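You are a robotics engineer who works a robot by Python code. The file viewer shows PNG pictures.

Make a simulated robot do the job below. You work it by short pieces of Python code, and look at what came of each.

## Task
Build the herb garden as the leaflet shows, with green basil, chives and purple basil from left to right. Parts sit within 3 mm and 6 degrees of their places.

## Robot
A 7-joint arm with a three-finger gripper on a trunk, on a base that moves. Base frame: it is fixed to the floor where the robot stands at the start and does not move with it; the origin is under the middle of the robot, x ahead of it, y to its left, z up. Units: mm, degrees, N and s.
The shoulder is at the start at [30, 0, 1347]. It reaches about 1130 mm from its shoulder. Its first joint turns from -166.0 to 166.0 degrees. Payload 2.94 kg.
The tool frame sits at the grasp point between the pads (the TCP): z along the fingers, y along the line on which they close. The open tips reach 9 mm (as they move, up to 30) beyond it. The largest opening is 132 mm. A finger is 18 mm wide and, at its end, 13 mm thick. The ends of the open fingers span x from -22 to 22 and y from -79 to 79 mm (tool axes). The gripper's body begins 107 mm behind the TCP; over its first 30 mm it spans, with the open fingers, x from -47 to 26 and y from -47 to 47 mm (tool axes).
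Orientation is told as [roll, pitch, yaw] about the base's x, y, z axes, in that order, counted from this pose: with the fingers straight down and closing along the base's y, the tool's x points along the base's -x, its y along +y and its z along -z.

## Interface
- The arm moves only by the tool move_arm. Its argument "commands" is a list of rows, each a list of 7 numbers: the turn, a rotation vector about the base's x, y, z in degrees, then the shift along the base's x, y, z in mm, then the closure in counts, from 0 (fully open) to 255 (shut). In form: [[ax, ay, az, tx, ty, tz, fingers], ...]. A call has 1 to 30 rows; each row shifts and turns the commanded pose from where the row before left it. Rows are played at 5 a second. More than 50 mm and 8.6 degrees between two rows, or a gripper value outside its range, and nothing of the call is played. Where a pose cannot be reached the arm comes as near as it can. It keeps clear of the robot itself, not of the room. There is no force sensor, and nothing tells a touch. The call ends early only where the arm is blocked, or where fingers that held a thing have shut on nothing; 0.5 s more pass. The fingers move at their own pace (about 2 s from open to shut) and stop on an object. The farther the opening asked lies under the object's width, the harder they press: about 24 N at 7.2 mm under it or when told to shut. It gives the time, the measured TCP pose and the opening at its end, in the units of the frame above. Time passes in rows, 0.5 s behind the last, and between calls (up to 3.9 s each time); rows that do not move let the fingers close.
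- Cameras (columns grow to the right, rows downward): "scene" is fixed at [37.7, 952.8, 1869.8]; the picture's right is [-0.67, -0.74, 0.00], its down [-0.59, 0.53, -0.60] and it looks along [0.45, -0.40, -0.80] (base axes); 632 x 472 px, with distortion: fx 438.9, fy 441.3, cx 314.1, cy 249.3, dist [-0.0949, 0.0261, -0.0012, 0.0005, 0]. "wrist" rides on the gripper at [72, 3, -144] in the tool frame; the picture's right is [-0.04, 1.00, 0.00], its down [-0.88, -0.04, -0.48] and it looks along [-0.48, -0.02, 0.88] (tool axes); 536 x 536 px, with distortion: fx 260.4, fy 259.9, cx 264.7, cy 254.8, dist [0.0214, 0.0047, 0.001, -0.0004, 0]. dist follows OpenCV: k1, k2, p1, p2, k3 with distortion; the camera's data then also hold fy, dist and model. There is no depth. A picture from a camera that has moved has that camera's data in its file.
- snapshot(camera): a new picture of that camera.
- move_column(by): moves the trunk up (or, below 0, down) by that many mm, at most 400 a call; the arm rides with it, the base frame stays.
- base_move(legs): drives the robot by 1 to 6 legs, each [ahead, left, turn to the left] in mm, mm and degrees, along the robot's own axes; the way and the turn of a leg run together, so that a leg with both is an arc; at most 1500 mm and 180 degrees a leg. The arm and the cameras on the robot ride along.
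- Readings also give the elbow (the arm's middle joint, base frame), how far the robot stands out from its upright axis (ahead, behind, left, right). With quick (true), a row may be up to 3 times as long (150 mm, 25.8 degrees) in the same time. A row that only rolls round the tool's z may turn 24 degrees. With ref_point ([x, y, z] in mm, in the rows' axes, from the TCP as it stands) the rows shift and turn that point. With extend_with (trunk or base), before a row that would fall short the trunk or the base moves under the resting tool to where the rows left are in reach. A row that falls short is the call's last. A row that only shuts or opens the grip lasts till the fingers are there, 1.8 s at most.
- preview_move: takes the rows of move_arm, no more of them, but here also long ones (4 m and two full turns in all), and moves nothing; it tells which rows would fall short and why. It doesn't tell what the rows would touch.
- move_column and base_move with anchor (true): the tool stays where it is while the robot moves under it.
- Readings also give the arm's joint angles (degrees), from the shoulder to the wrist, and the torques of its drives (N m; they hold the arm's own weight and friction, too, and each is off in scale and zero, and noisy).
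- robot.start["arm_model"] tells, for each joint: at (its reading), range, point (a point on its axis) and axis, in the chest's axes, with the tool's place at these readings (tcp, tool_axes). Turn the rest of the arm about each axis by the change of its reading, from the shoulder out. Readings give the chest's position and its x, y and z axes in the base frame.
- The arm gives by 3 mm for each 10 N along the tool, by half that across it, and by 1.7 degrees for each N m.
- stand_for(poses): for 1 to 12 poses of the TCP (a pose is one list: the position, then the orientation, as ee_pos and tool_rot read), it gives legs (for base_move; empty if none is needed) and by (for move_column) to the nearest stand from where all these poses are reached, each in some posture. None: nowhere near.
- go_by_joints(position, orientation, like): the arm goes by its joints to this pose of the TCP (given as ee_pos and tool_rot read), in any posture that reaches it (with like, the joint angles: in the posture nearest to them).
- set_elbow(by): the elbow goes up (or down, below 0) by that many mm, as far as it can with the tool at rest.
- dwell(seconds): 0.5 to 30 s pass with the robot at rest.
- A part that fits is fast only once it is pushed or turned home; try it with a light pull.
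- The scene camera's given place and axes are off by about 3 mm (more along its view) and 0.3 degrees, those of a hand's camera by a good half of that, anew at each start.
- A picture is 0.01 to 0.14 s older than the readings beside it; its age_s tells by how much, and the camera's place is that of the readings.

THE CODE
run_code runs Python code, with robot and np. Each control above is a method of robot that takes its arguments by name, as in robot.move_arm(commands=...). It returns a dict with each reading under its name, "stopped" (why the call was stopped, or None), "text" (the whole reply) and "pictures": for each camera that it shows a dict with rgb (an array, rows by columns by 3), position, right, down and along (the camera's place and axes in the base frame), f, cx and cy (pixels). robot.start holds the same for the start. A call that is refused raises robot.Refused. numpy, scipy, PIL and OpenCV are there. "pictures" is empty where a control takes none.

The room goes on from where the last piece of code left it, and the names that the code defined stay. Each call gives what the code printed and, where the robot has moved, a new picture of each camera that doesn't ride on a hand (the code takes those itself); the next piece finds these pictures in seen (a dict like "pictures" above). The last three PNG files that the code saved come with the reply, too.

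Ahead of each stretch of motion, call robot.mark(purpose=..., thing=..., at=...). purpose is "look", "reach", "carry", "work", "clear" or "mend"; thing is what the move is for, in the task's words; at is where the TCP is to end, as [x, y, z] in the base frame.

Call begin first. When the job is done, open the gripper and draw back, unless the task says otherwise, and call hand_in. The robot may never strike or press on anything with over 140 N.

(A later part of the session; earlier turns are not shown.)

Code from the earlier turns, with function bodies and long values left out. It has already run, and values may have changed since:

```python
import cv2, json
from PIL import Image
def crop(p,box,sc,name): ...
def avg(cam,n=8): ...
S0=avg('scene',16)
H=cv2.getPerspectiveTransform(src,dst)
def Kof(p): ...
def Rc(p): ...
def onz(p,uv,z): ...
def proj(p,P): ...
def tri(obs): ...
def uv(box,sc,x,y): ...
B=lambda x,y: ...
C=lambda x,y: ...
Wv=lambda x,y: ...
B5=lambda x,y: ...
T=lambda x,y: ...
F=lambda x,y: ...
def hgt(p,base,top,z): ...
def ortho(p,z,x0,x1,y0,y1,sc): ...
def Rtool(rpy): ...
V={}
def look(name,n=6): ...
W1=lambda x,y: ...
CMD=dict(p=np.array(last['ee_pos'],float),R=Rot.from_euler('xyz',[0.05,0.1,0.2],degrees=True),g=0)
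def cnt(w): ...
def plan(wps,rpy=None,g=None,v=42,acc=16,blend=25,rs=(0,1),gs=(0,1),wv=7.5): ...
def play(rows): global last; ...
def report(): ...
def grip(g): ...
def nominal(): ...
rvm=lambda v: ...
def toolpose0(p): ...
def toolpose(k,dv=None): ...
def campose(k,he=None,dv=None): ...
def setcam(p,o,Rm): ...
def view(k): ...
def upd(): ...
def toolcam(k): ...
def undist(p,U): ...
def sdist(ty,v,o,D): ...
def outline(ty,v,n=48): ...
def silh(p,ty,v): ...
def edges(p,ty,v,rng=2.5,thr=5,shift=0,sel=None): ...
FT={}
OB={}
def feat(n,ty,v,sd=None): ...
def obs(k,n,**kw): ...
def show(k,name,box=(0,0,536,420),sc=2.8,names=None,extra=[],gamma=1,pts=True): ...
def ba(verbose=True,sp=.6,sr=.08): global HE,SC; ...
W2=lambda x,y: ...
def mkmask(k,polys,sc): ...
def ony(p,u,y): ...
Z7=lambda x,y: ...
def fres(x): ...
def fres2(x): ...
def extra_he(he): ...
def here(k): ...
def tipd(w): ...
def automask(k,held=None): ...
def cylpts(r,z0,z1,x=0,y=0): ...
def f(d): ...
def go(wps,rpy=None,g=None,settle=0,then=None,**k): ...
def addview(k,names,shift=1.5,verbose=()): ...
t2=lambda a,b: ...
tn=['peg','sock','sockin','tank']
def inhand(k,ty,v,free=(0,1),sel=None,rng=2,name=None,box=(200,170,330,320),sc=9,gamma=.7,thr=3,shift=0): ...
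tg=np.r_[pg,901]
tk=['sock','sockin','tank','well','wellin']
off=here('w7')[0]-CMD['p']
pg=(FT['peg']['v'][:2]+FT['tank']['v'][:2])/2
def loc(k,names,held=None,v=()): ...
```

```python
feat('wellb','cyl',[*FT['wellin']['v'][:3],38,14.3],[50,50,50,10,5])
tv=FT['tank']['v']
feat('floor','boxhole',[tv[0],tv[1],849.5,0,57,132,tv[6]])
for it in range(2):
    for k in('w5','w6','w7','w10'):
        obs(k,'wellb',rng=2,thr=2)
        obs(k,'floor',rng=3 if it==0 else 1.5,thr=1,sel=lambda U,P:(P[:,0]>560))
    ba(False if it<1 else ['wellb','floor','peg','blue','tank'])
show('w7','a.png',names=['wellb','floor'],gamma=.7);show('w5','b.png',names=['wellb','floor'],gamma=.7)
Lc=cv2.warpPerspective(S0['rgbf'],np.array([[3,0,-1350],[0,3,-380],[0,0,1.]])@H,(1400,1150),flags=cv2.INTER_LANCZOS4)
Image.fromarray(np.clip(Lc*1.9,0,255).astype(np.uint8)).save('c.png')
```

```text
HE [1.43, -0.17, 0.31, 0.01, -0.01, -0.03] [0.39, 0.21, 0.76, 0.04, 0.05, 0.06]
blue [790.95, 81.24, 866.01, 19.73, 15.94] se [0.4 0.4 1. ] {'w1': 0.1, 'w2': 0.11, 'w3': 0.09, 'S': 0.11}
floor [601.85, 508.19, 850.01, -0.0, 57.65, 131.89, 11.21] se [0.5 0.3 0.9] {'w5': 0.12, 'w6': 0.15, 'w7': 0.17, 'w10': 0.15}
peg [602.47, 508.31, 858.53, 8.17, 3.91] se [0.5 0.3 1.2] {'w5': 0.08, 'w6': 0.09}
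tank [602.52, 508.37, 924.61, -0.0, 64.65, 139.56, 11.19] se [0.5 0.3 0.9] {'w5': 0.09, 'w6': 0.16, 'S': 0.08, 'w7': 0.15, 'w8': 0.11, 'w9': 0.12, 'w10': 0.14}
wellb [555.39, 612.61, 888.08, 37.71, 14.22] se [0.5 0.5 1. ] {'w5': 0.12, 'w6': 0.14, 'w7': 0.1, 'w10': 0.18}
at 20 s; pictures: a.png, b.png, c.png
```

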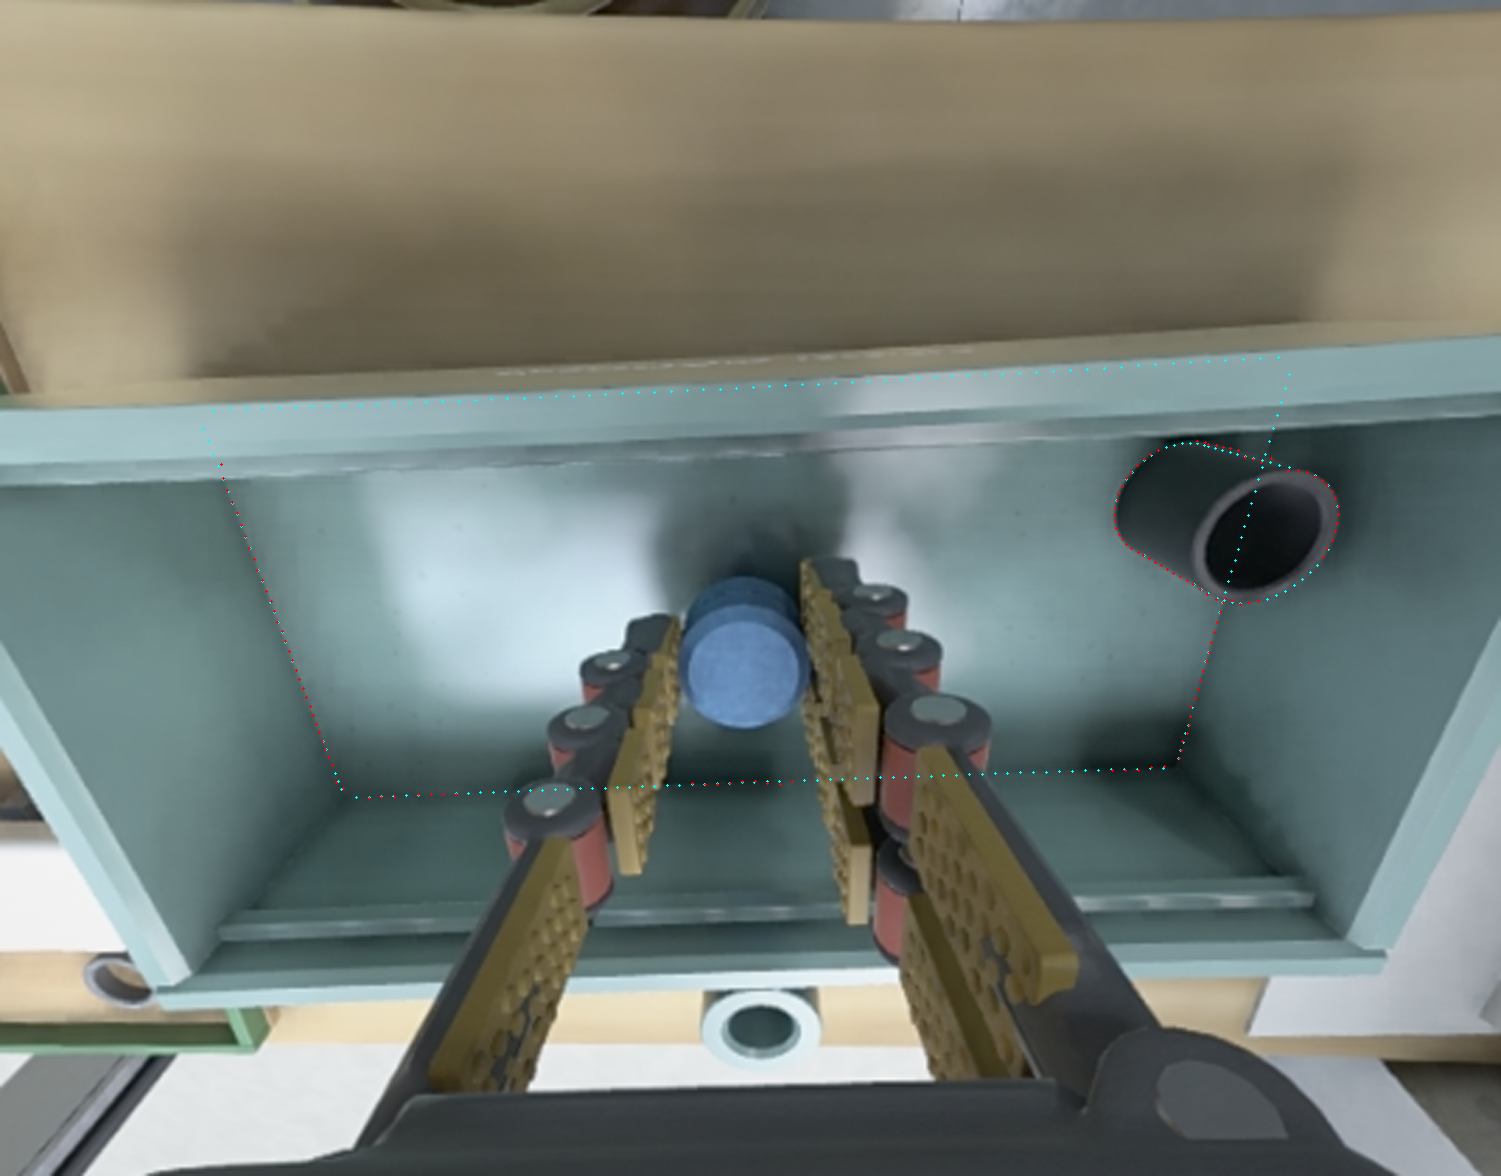

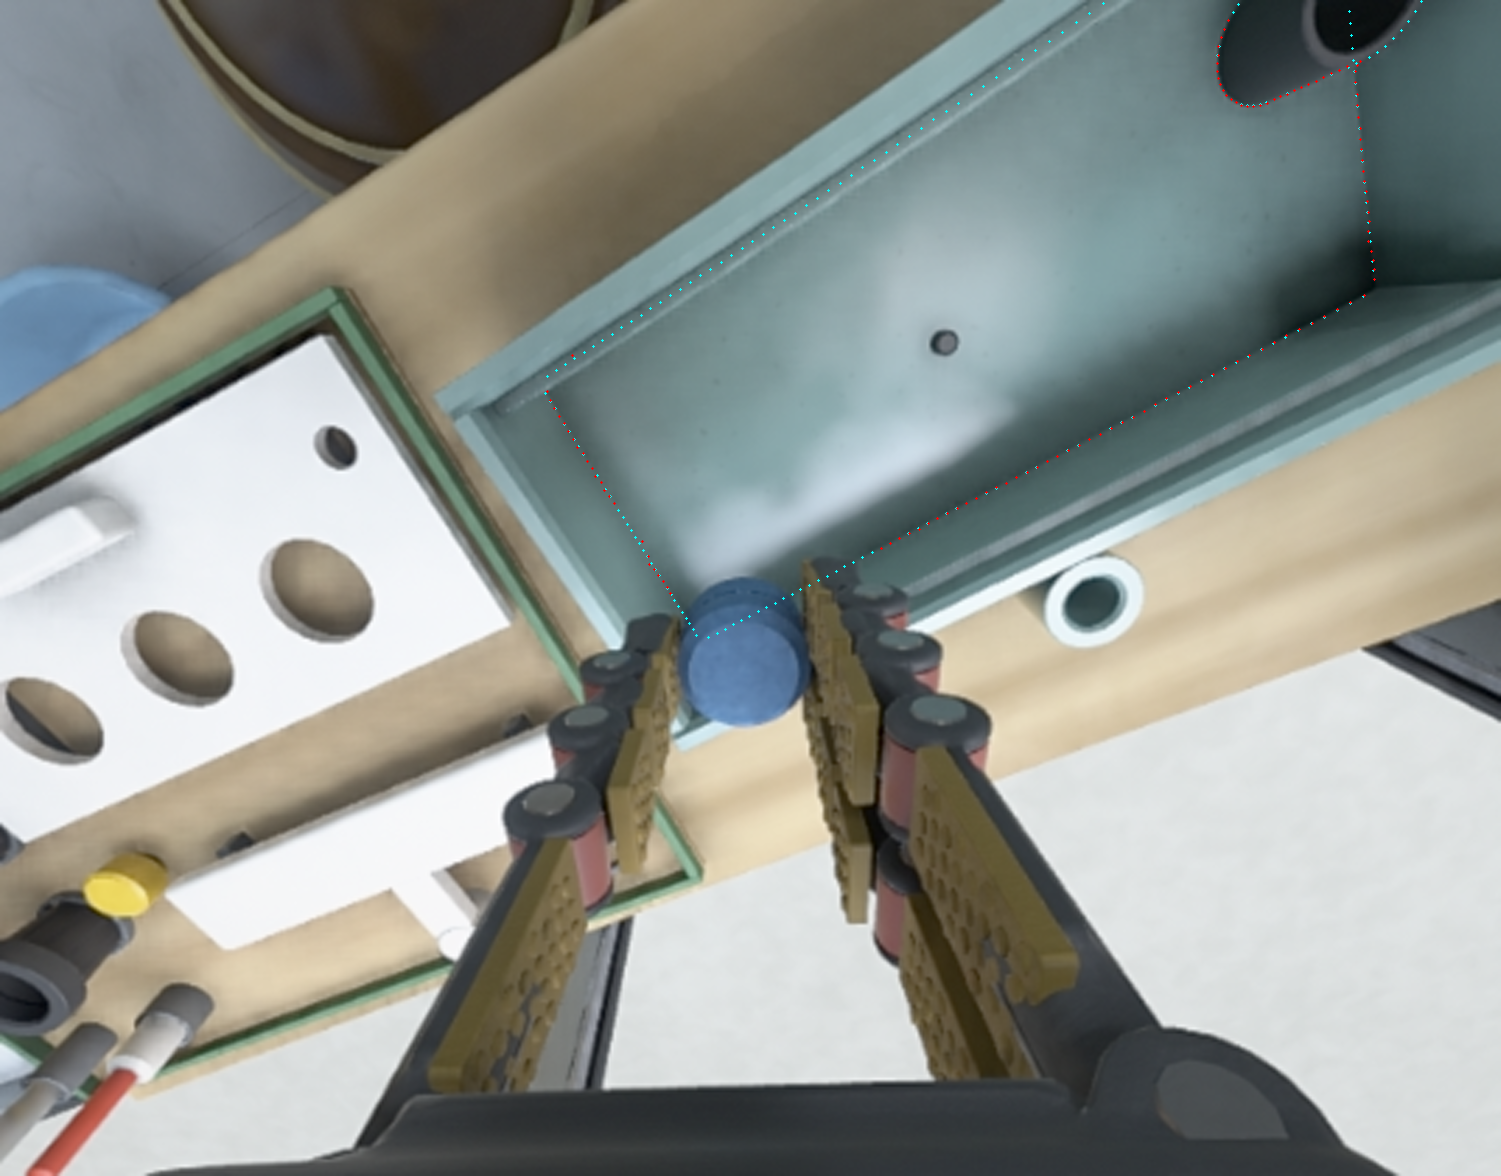

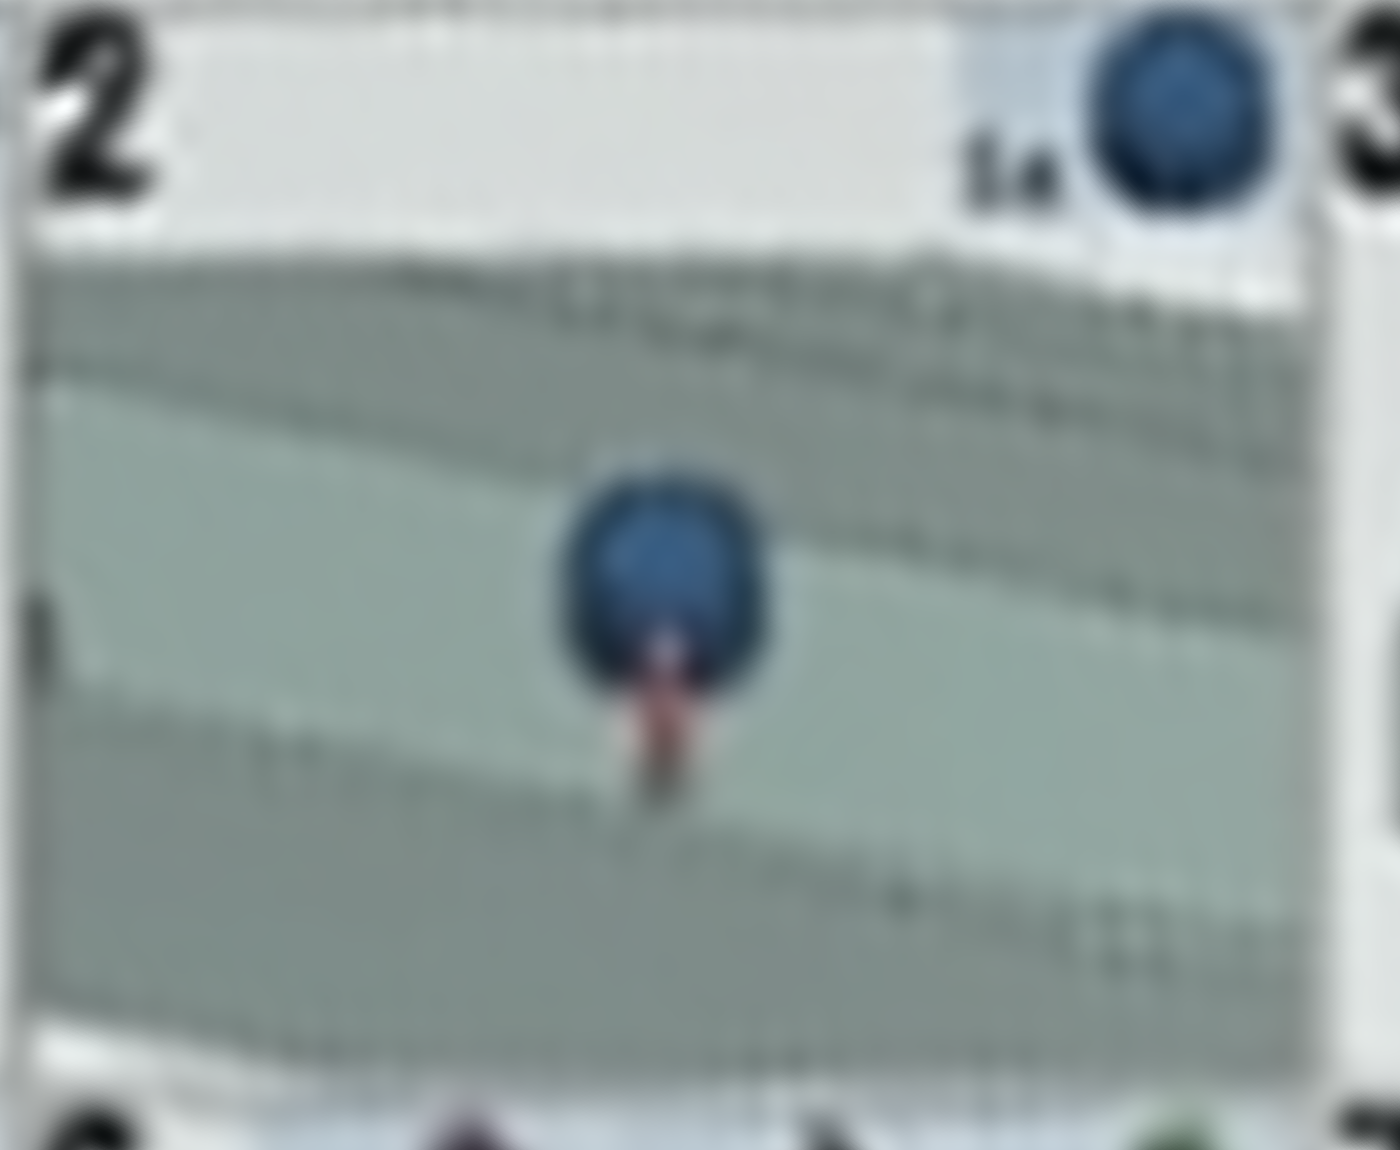

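```python
robot.mark(purpose='work',thing='blue part',at=[*pg,884])
c=CMD['p'].copy();g=CMD['g']
play([[0,0,0,0,0,dz,g] for dz in (4,5,4,0,-4,-5,-4,-3,-3,-3,-2.5,0)]);CMD['p']=c+[0,0,13-24.5];report()
for k in ('w8','w9'):
    for n in tk: OB.pop((k,n),None)
loc('w11',tk,cylpts(17,-36,-14));inhand('w11','cyl',[0,0,-15,19.8,15.95],free=(1,2))
for n in tk: OB.pop(('w11',n),None)
go([np.r_[CMD['p'][:2],882.6]],v=3,acc=2,settle=1)
loc('w12',tk,cylpts(17,-36,-14));inhand('w12','cyl',[0,0,-15,19.8,15.95],free=(1,2))
```

```text
t 23.2 cmd [602.9 506.5 873. ] ee-cmd [-1.2  1.6  8.8] rot [-0.2, 0.1, 11.1] w 31.1 g 216 tq [2.21, -23.87, -12.6, -7.73, 0.41, -1.17, -0.19]
HE [1.25, -0.04, 0.32, 0.05, 0.04, -0.03] [0.39, 0.21, 0.76, 0.04, 0.05, 0.06]
w11 [0.48, 0.18, -0.23, 0.04, -0.02, -0.02]
w11 true [603.09, 508.3, 880.96] [-0.25, 0.12, 11.13] off [0.2 1.8 8. ]
inhand [0.0, 0.15, -11.31, 19.8, 15.95] 54 0.29
t 24.5 cmd [602.9 506.5 882.6] ee-cmd [-0.6  2.6  1.9] rot [-0.1, -0.3, 11.2] w 30.9 g 216 tq [-0.22, -28.93, -15.07, -4.46, 0.57, 0.57, -0.3]
HE [1.27, 0.02, 0.27, 0.06, 0.05, -0.02] [0.39, 0.21, 0.76, 0.04, 0.05, 0.06]
w12 [0.27, -0.3, 0.3, 0.01, -0.0, -0.11]
w12 true [602.64, 508.5, 883.86] [-0.16, -0.2, 11.09] off [-0.2  2.   1.3]
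inhand [0.0, 0.08, -11.24, 19.8, 15.95] 55 0.37
at 24 s; pictures: scene
```

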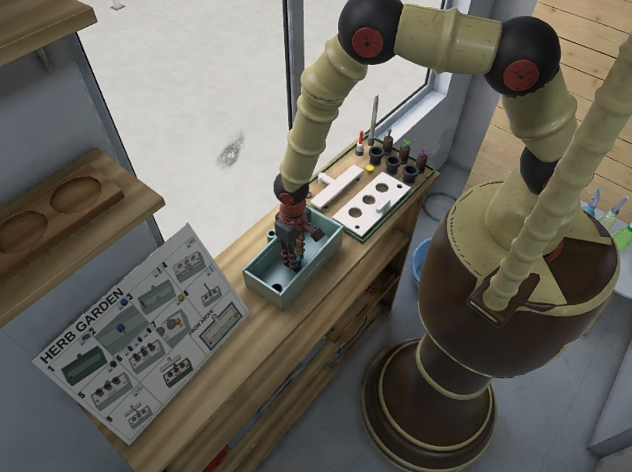

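```python
robot.mark(purpose='work',thing='blue part',at=[*pg,881])
c=CMD['p'].copy();g=CMD['g']
play([[0,0,0,0,0,dz,g] for dz in (4,4,0,-4,-4,-3,-3,-2,0)]);CMD['p']=c+[0,0,-8];report()
p=look('w13');upd();inhand('w13','cyl',[0,0,-11.3,19.8,15.95],free=(1,2))
# float geometry
feat('frod','cyl',[808.5,36,939,44,5],[50,50,50,.1,5]);feat('ftop','cyl',[808.5,36,941.5,0,2.3]);feat('fbody','cyl',[808.5,36,885,0,10.8]);feat('fhold','cyl',[808.5,36,863,17,14],[50,50,50,5,5])
for it in range(3):
    for k in('w1','w2','w3','w4','w5'):
        sh=1.5 if it==0 else 0
        obs(k,'frod',rng=1.5,shift=sh,sel=lambda U,P:P[:,2]>897)
        if k in('w2','w3','w4'):
            obs(k,'fbody',rng=1.5,shift=sh);obs(k,'fhold',rng=1.5,shift=sh)
    ba(False if it<2 else ['frod','fbody','fhold','wellin','wellb'])
fl=['frod','fbody','fhold','ftop']
show('w3','a.png',(215,225,300,340),10,names=fl);show('w5','b.png',(0,335,100,435),10,names=fl);show('S','c.png',(345,125,375,160),30,names=fl)
```

```text
t 26.3 cmd [602.9 506.5 874.6] ee-cmd [-0.8  2.2  6.4] rot [-0.2, -0.2, 11.2] w 30.9 g 216 tq [-0.08, -25.65, -12.44, -6.17, 0.57, -0.01, -0.13]
inhand [0.0, 0.15, -11.18, 19.8, 15.95] 52 0.28
HE [1.26, 0.02, 0.28, 0.06, 0.05, -0.02] [0.39, 0.21, 0.76, 0.04, 0.05, 0.06]
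fbody [806.56, 37.58, 888.84, 0.0, 11.05] se [0.5 0.5 0.9] {'w2': 0.12, 'w3': 0.18, 'w4': 0.1}
fhold [806.57, 37.17, 864.14, 18.56, 14.36] se [0.5 0.5 1. ] {'w2': 0.11, 'w3': 0.11, 'w4': 0.09}
frod [806.63, 37.27, 940.68, 44.0, 5.77] se [0.5 0.4 0.8] {'w1': 0.11, 'w2': 0.23, 'w3': 0.17, 'w4': 0.21}
wellb [555.29, 612.82, 887.78, 37.79, 14.24] se [0.5 0.5 1. ] {'w5': 0.12, 'w6': 0.14, 'w7': 0.1, 'w10': 0.18}
wellin [555.57, 613.69, 885.94, 0.0, 11.68] se [0.5 0.5 1. ] {'w5': 0.14, 'w6': 0.29, 'w7': 0.18, 'w10': 0.22, 'w12': 0.21}
at 26 s; pictures: scene, a.png, b.png, c.png
```

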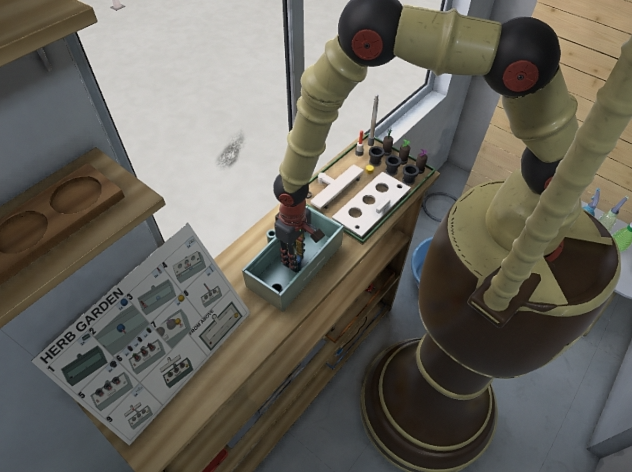

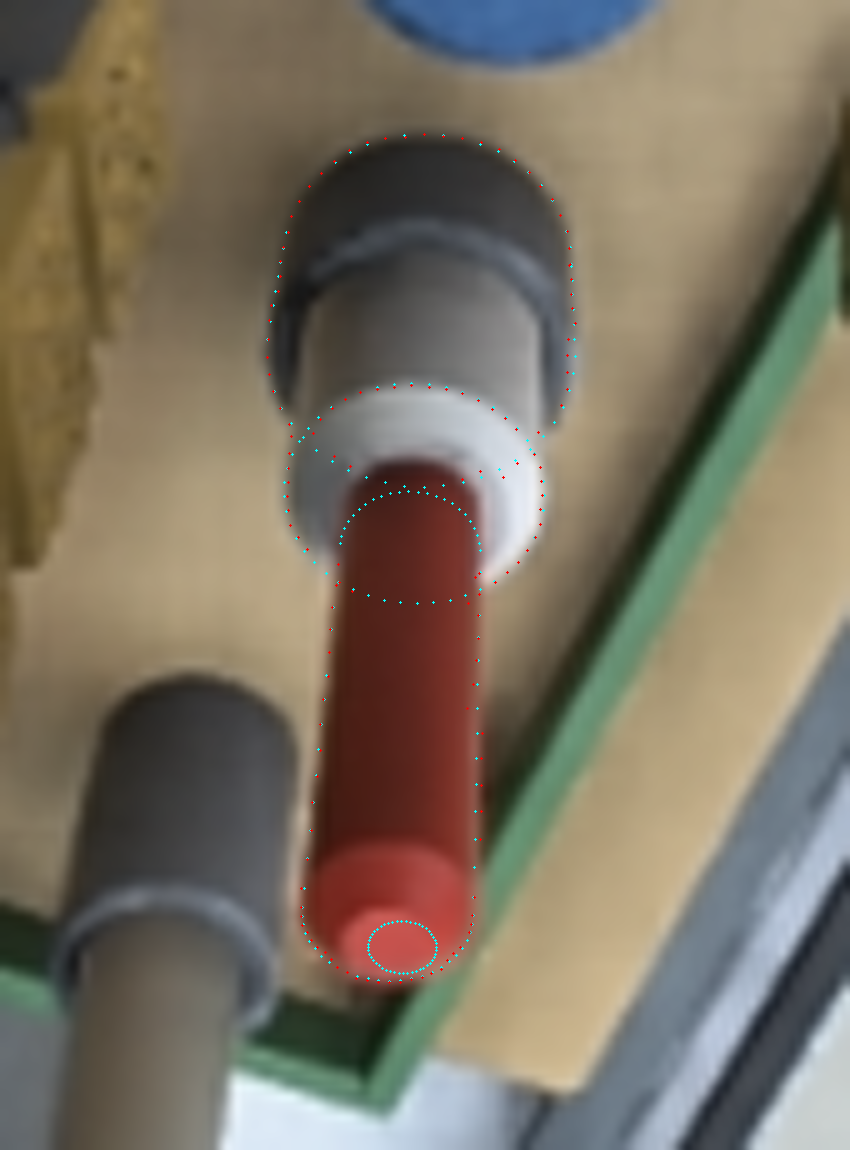

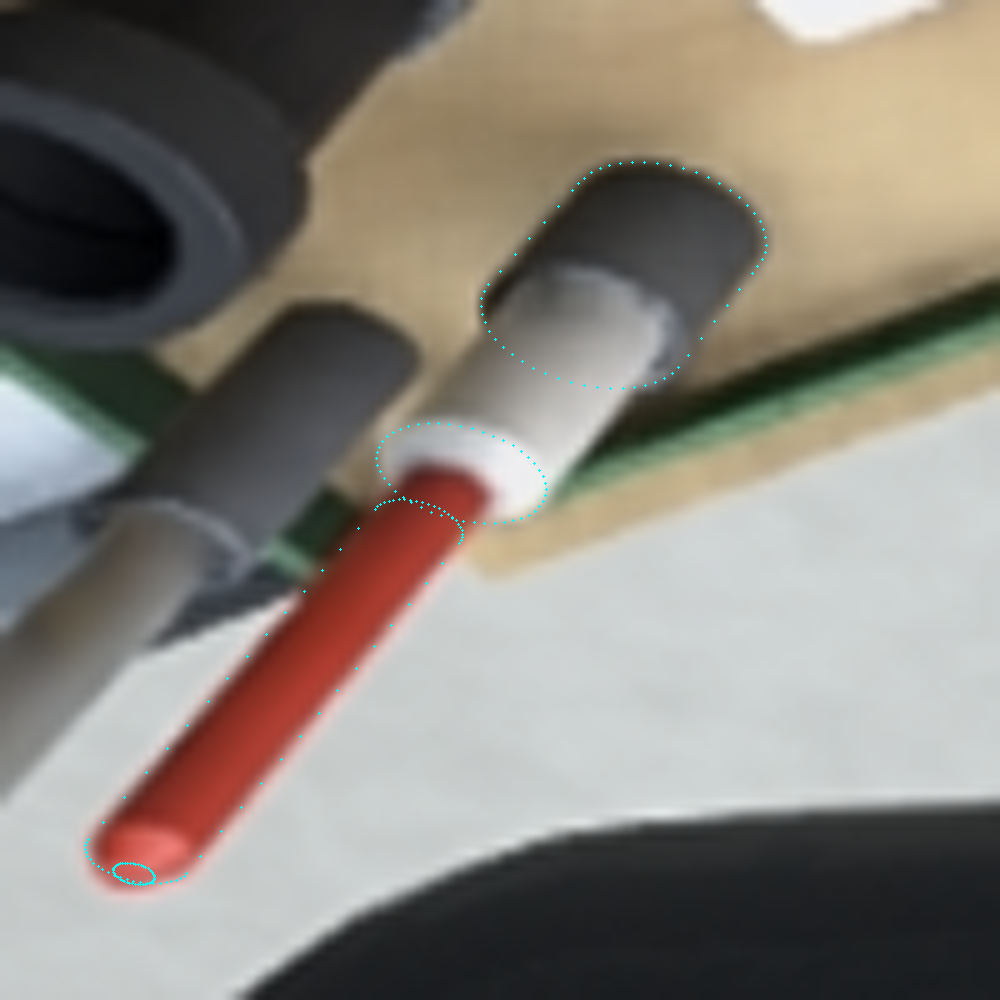

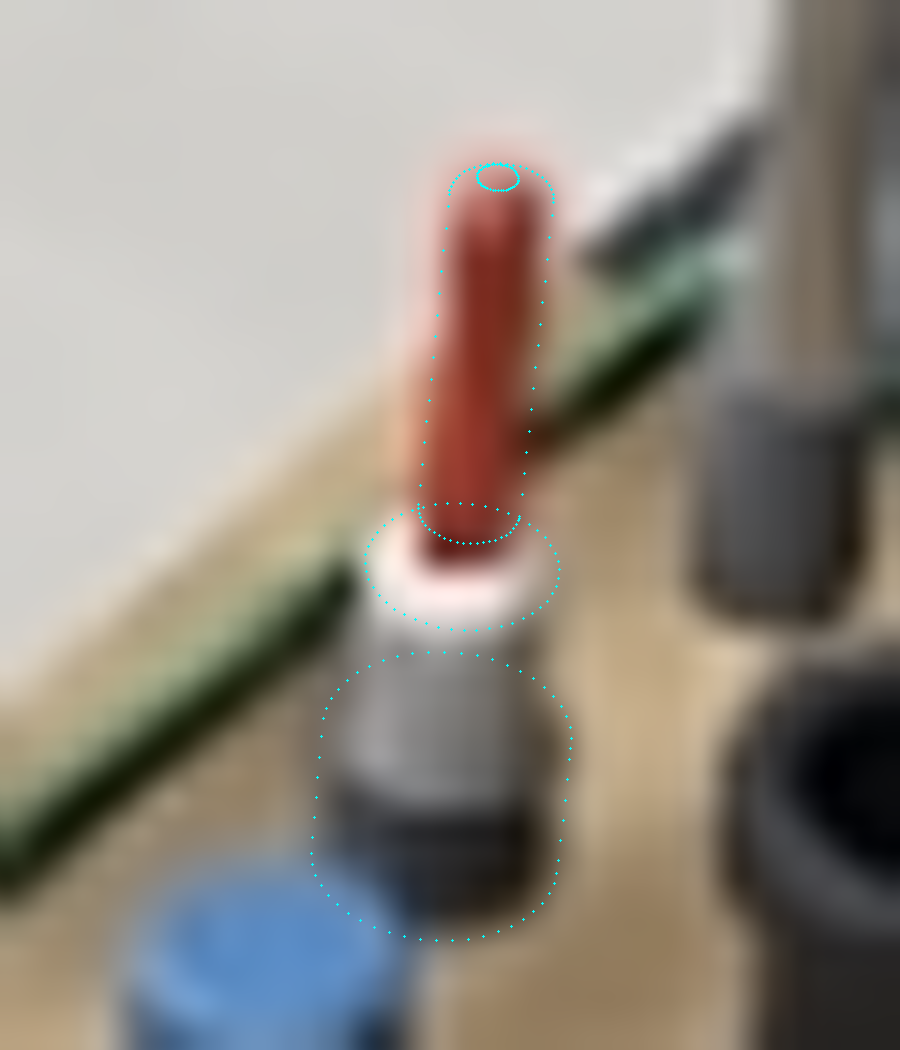

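```python
robot.mark(purpose='clear',thing='blue part',at=[602,508,990])
def release(w,dz=0):
    g=round(cnt(w));rows=([[0,0,0,0,0,dz,CMD['g']]] if dz else [])+[[0,0,0,0,0,0,g]]
    play(rows);CMD['p']=CMD['p']+[0,0,dz];CMD['g']=g;report()
release(42,4.5)
robot.mark(purpose='reach',thing='float',at=[806.6,37.3,985])
go([[CMD['p'][0],CMD['p'][1],1010],[806.8,35.2,1025],[806.8,35.2,984]],[0,0,-30],g=cnt(28),rs=(.2,.8),gs=(.3,.6),blend=[55,40],settle=1)
trayn=['pot1','pot2','pot3','yel','lid','hR','fill','fhold']
off=loc('f1',trayn+['frod'],v=['frod','fhold'])
show('f1','a.png',names=trayn+fl);crop(V['f1']['scene'],(235,200,350,315),8,'b.png')
```

```text
t 27.3 cmd [602.9 506.5 879.1] ee-cmd [-1.3  0.7  1.7] rot [-0.1, 0.0, 11.1] w 42.1 g 174 tq [1.71, -30.56, -15.91, -6.81, 0.21, -0.02, -0.16]
t 32.1 cmd [806.8  35.2 984. ] ee-cmd [-1.8  3.   1.6] rot [0.1, 0.0, -29.9] w 28.3 g 201 tq [1.4, -35.4, -20.01, -11.81, 0.37, -0.11, -0.04]
HE [1.23, 0.02, 0.28, 0.07, 0.05, -0.03] [0.39, 0.2, 0.76, 0.04, 0.05, 0.05]
f1 [-0.22, -0.51, 0.42, -0.03, 0.05, -0.02]
fhold [806.55, 37.4, 864.33, 18.51, 14.36] se [0.4 0.4 0.9] {'w2': 0.13, 'w3': 0.11, 'w4': 0.1, 'f1': 0.1}
frod [806.66, 37.42, 940.64, 44.01, 5.8] se [0.4 0.4 0.8] {'w1': 0.11, 'w2': 0.25, 'w3': 0.15, 'w4': 0.21, 'f1': 0.18}
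f1 true [805.09, 38.01, 986.26] [0.03, 0.04, -29.87] off [-1.7  2.8  2.3]
at 32 s; pictures: scene, a.png, b.png
```

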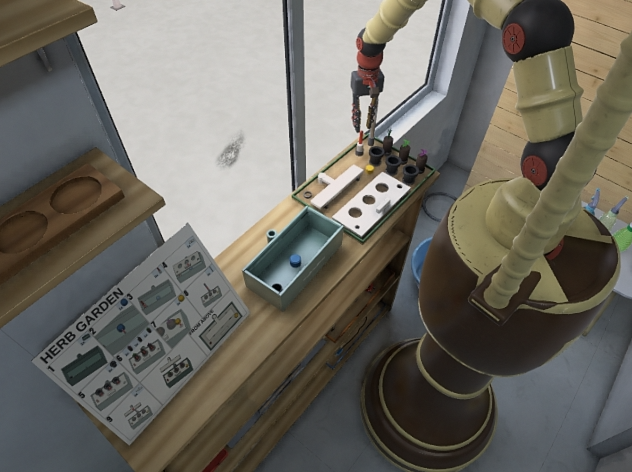

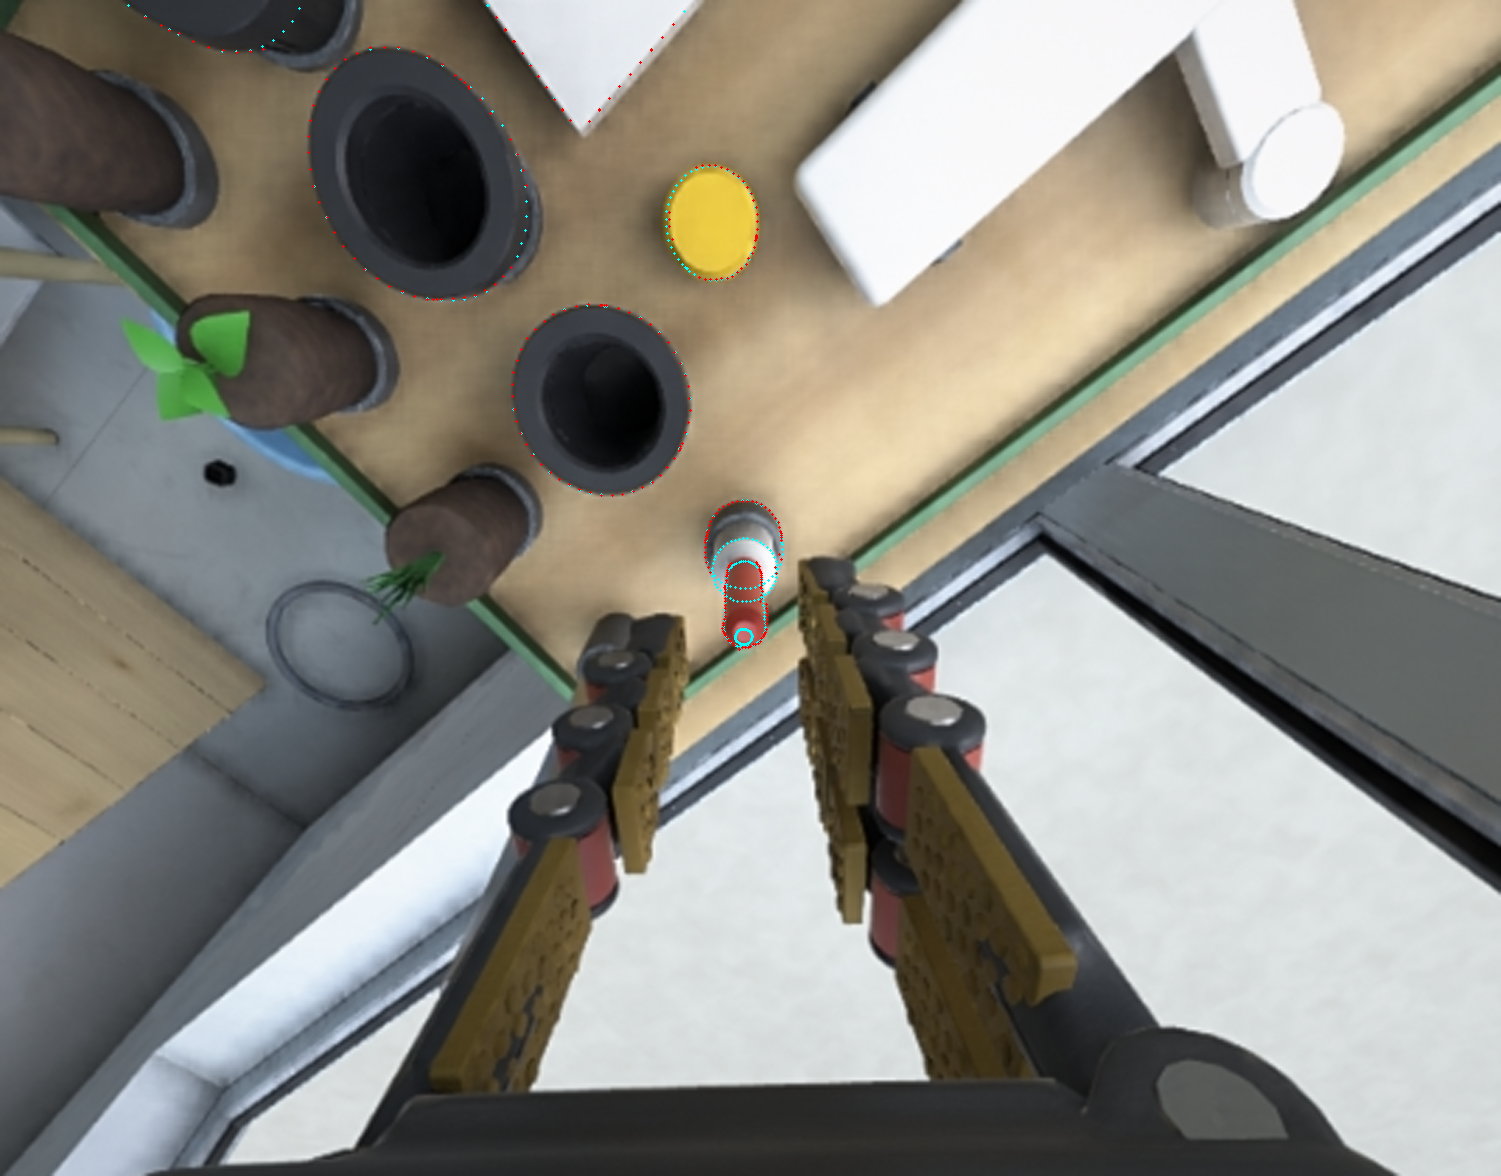

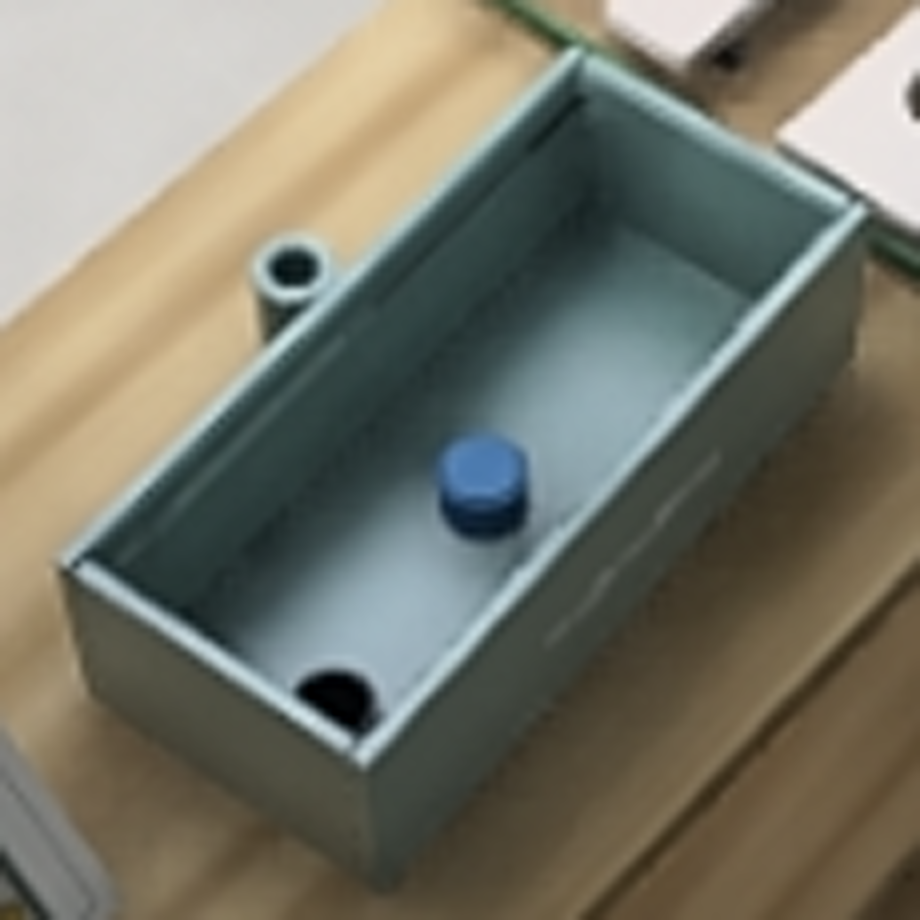

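```python
OFF=np.array([-.7,1.7,1.8])
def Rz(a): return rvm([0,0,a])
tg=np.r_[FT['frod']['v'][:2],951.3]-Rz(-30)@[0,.9,0]
robot.mark(purpose='reach',thing='float',at=tg.tolist())
go([tg-OFF],v=14,acc=8,settle=1,then=cnt(4))
off=loc('f2',trayn[:-1],v=[]);print(tg)
show('f2','a.png',names=trayn+fl);show('f2','b.png',(200,170,330,320),9,names=fl)
```

```text
t 35.0 cmd [806.9  34.9 949.5] ee-cmd [-0.   1.6  2.8] rot [0.1, 0.2, -29.9] w 10.1 g 247 tq [0.73, -37.03, -20.01, -11.23, 0.39, -0.17, -0.33]
HE [1.24, 0.01, 0.26, 0.07, 0.05, -0.04] [0.39, 0.2, 0.76, 0.04, 0.05, 0.05]
f2 [-0.25, -0.27, 0.18, -0.02, 0.01, -0.01]
f2 true [806.56, 36.81, 951.56] [0.09, 0.28, -29.88] off [-0.3  1.9  2.1]
[806.2  36.6 951.3]
at 35 s; pictures: scene, a.png, b.png
```

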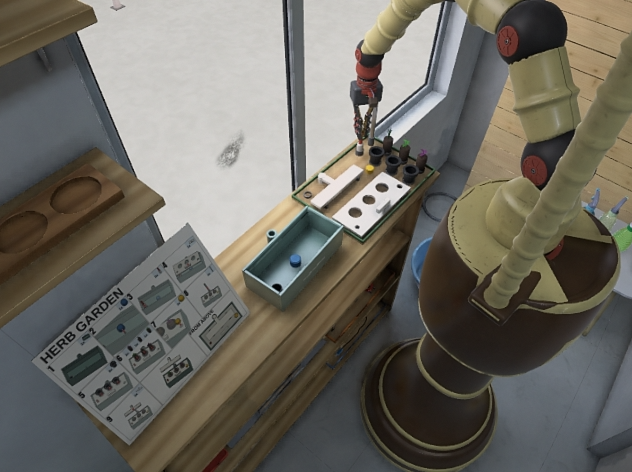

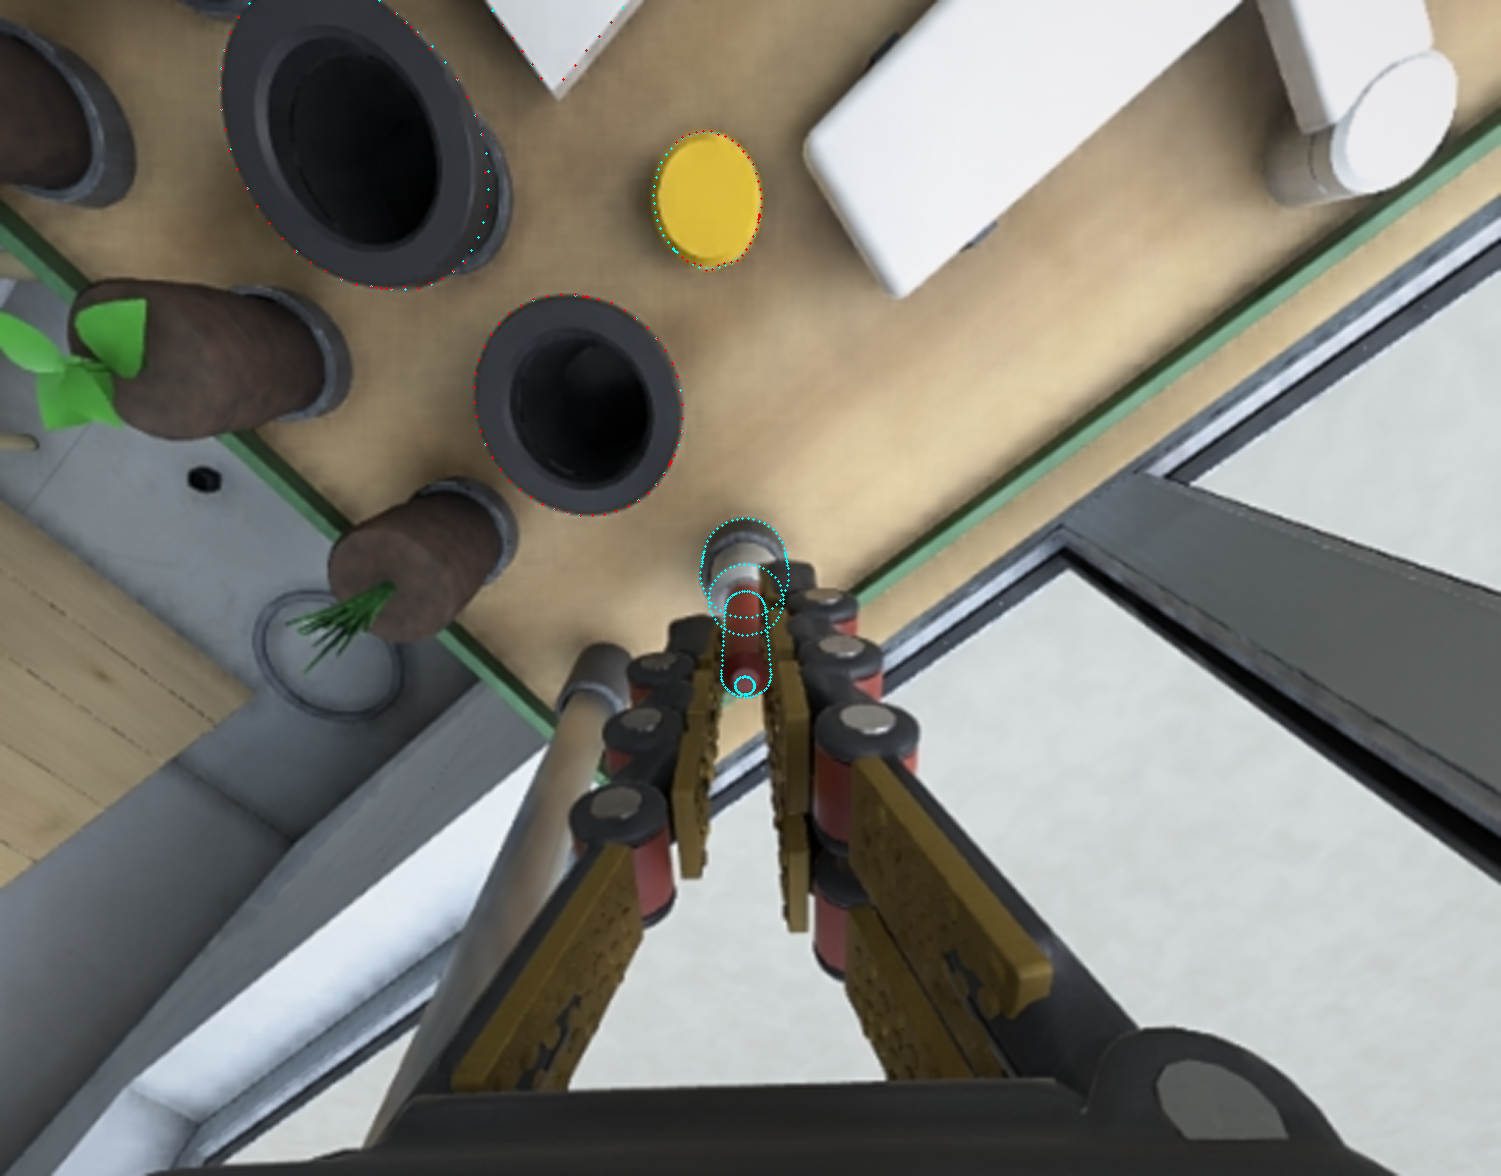

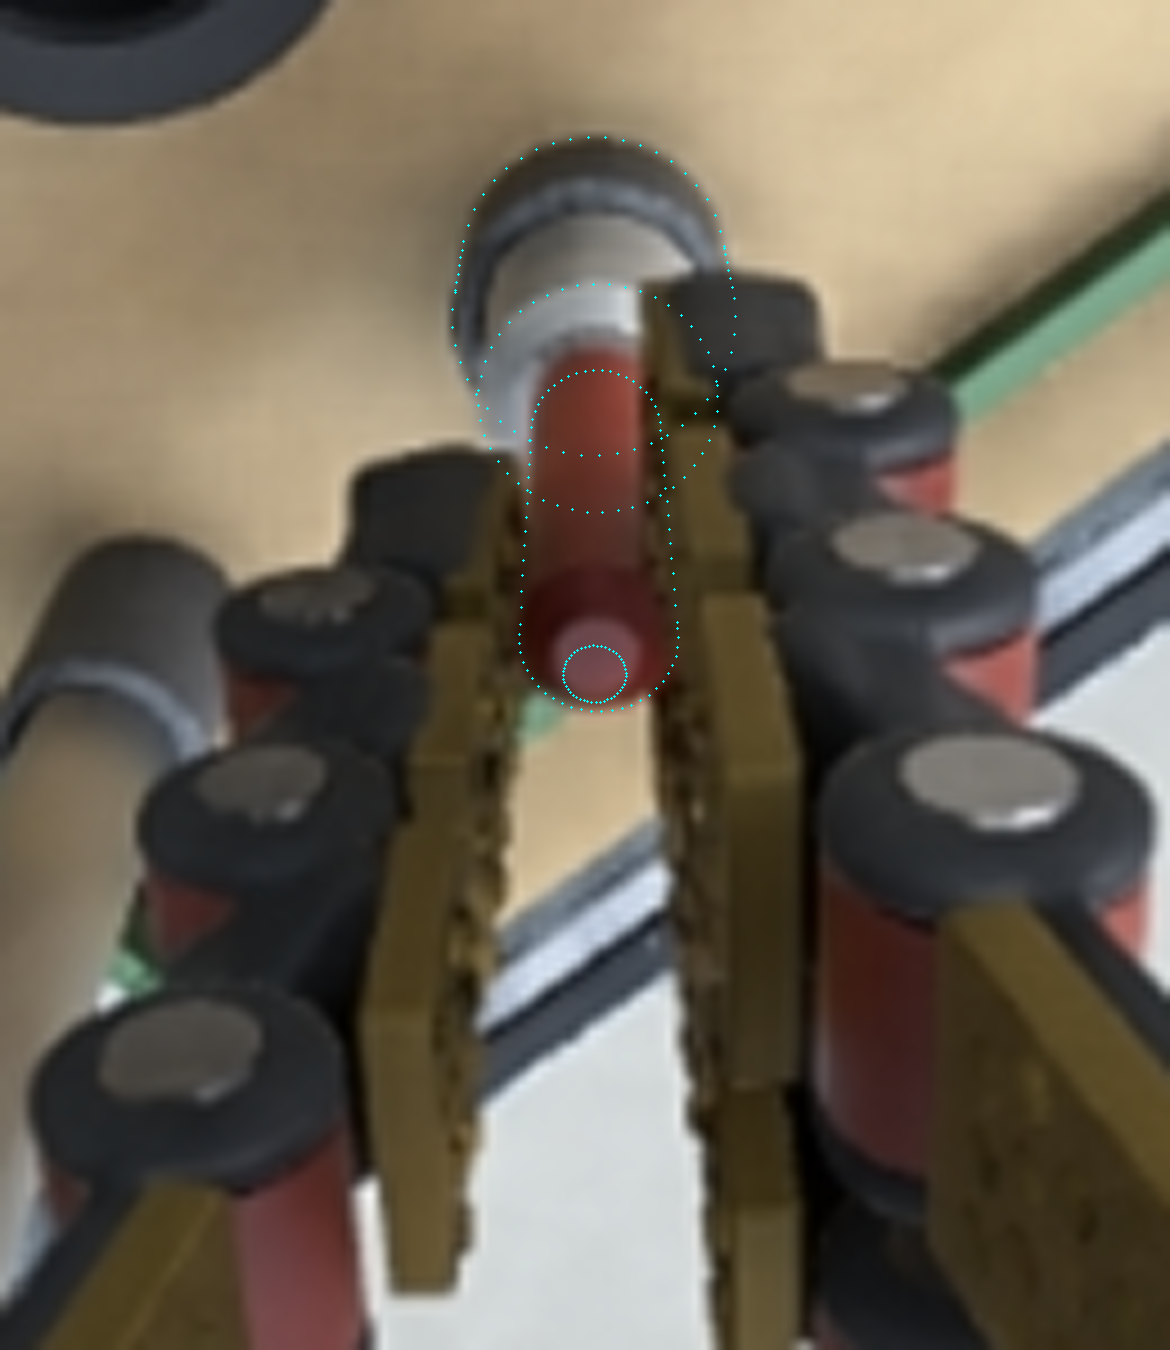

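```python
def tankpt(x,y,z):
    tv=FT['tank']['v'];return np.r_[tv[:2],z]+Rz(tv[6])@[x,y,0]
wl=tankpt(-26,112,1008);print(wl)
robot.mark(purpose='carry',thing='float',at=[wl[0],wl[1],955.5])
c=CMD['p']
go([[c[0],c[1],1065],np.r_[(wl-OFF)[:2],1075],wl-OFF],[0,0,11.3],rs=(.15,.85),blend=[55,35],acc=10,settle=2)
off=loc('f3',['sock','sockin','tank','floor'],cylpts(12,-106,-10),v=['tank'])
show('f3','a.png',names=tk)
c=toolcam('f3');ex=[(silh(c,'cyl',[0,.7,-62.7,41,11])[0],(255,255,0)),(silh(c,'cyl',[0,.7,-62.7,0,11])[0],(255,255,0))]
show('f3','b.png',(225,160,305,260),13,names=['well','wellin'],extra=ex,gamma=.7)
```

```text
[ 555.1  613.3 1008. ]
t 40.7 cmd [ 555.8  611.6 1006.2] ee-cmd [-2.4  2.1  2.1] rot [-0.1, 0.1, 11.2] w 10.1 g 247 tq [2.57, -29.27, -17.81, -9.19, 0.43, -0.17, -0.11]
HE [1.19, 0.07, 0.27, 0.08, 0.07, -0.02] [0.38, 0.2, 0.76, 0.04, 0.05, 0.05]
f3 [-0.07, -0.55, -0.03, -0.05, 0.06, -0.03]
tank [602.45, 508.6, 924.43, 0.0, 64.66, 139.62, 11.22] se [0.4 0.3 0.9] {'w5': 0.09, 'w6': 0.16, 'S': 0.09, 'w7': 0.15, 'w10': 0.13, 'w12': 0.12, 'f3': 0.14}
f3 true [553.51, 612.95, 1008.01] [-0.22, 0.21, 11.25] off [-2.3  1.4  1.8]
at 41 s; pictures: scene, a.png, b.png
```

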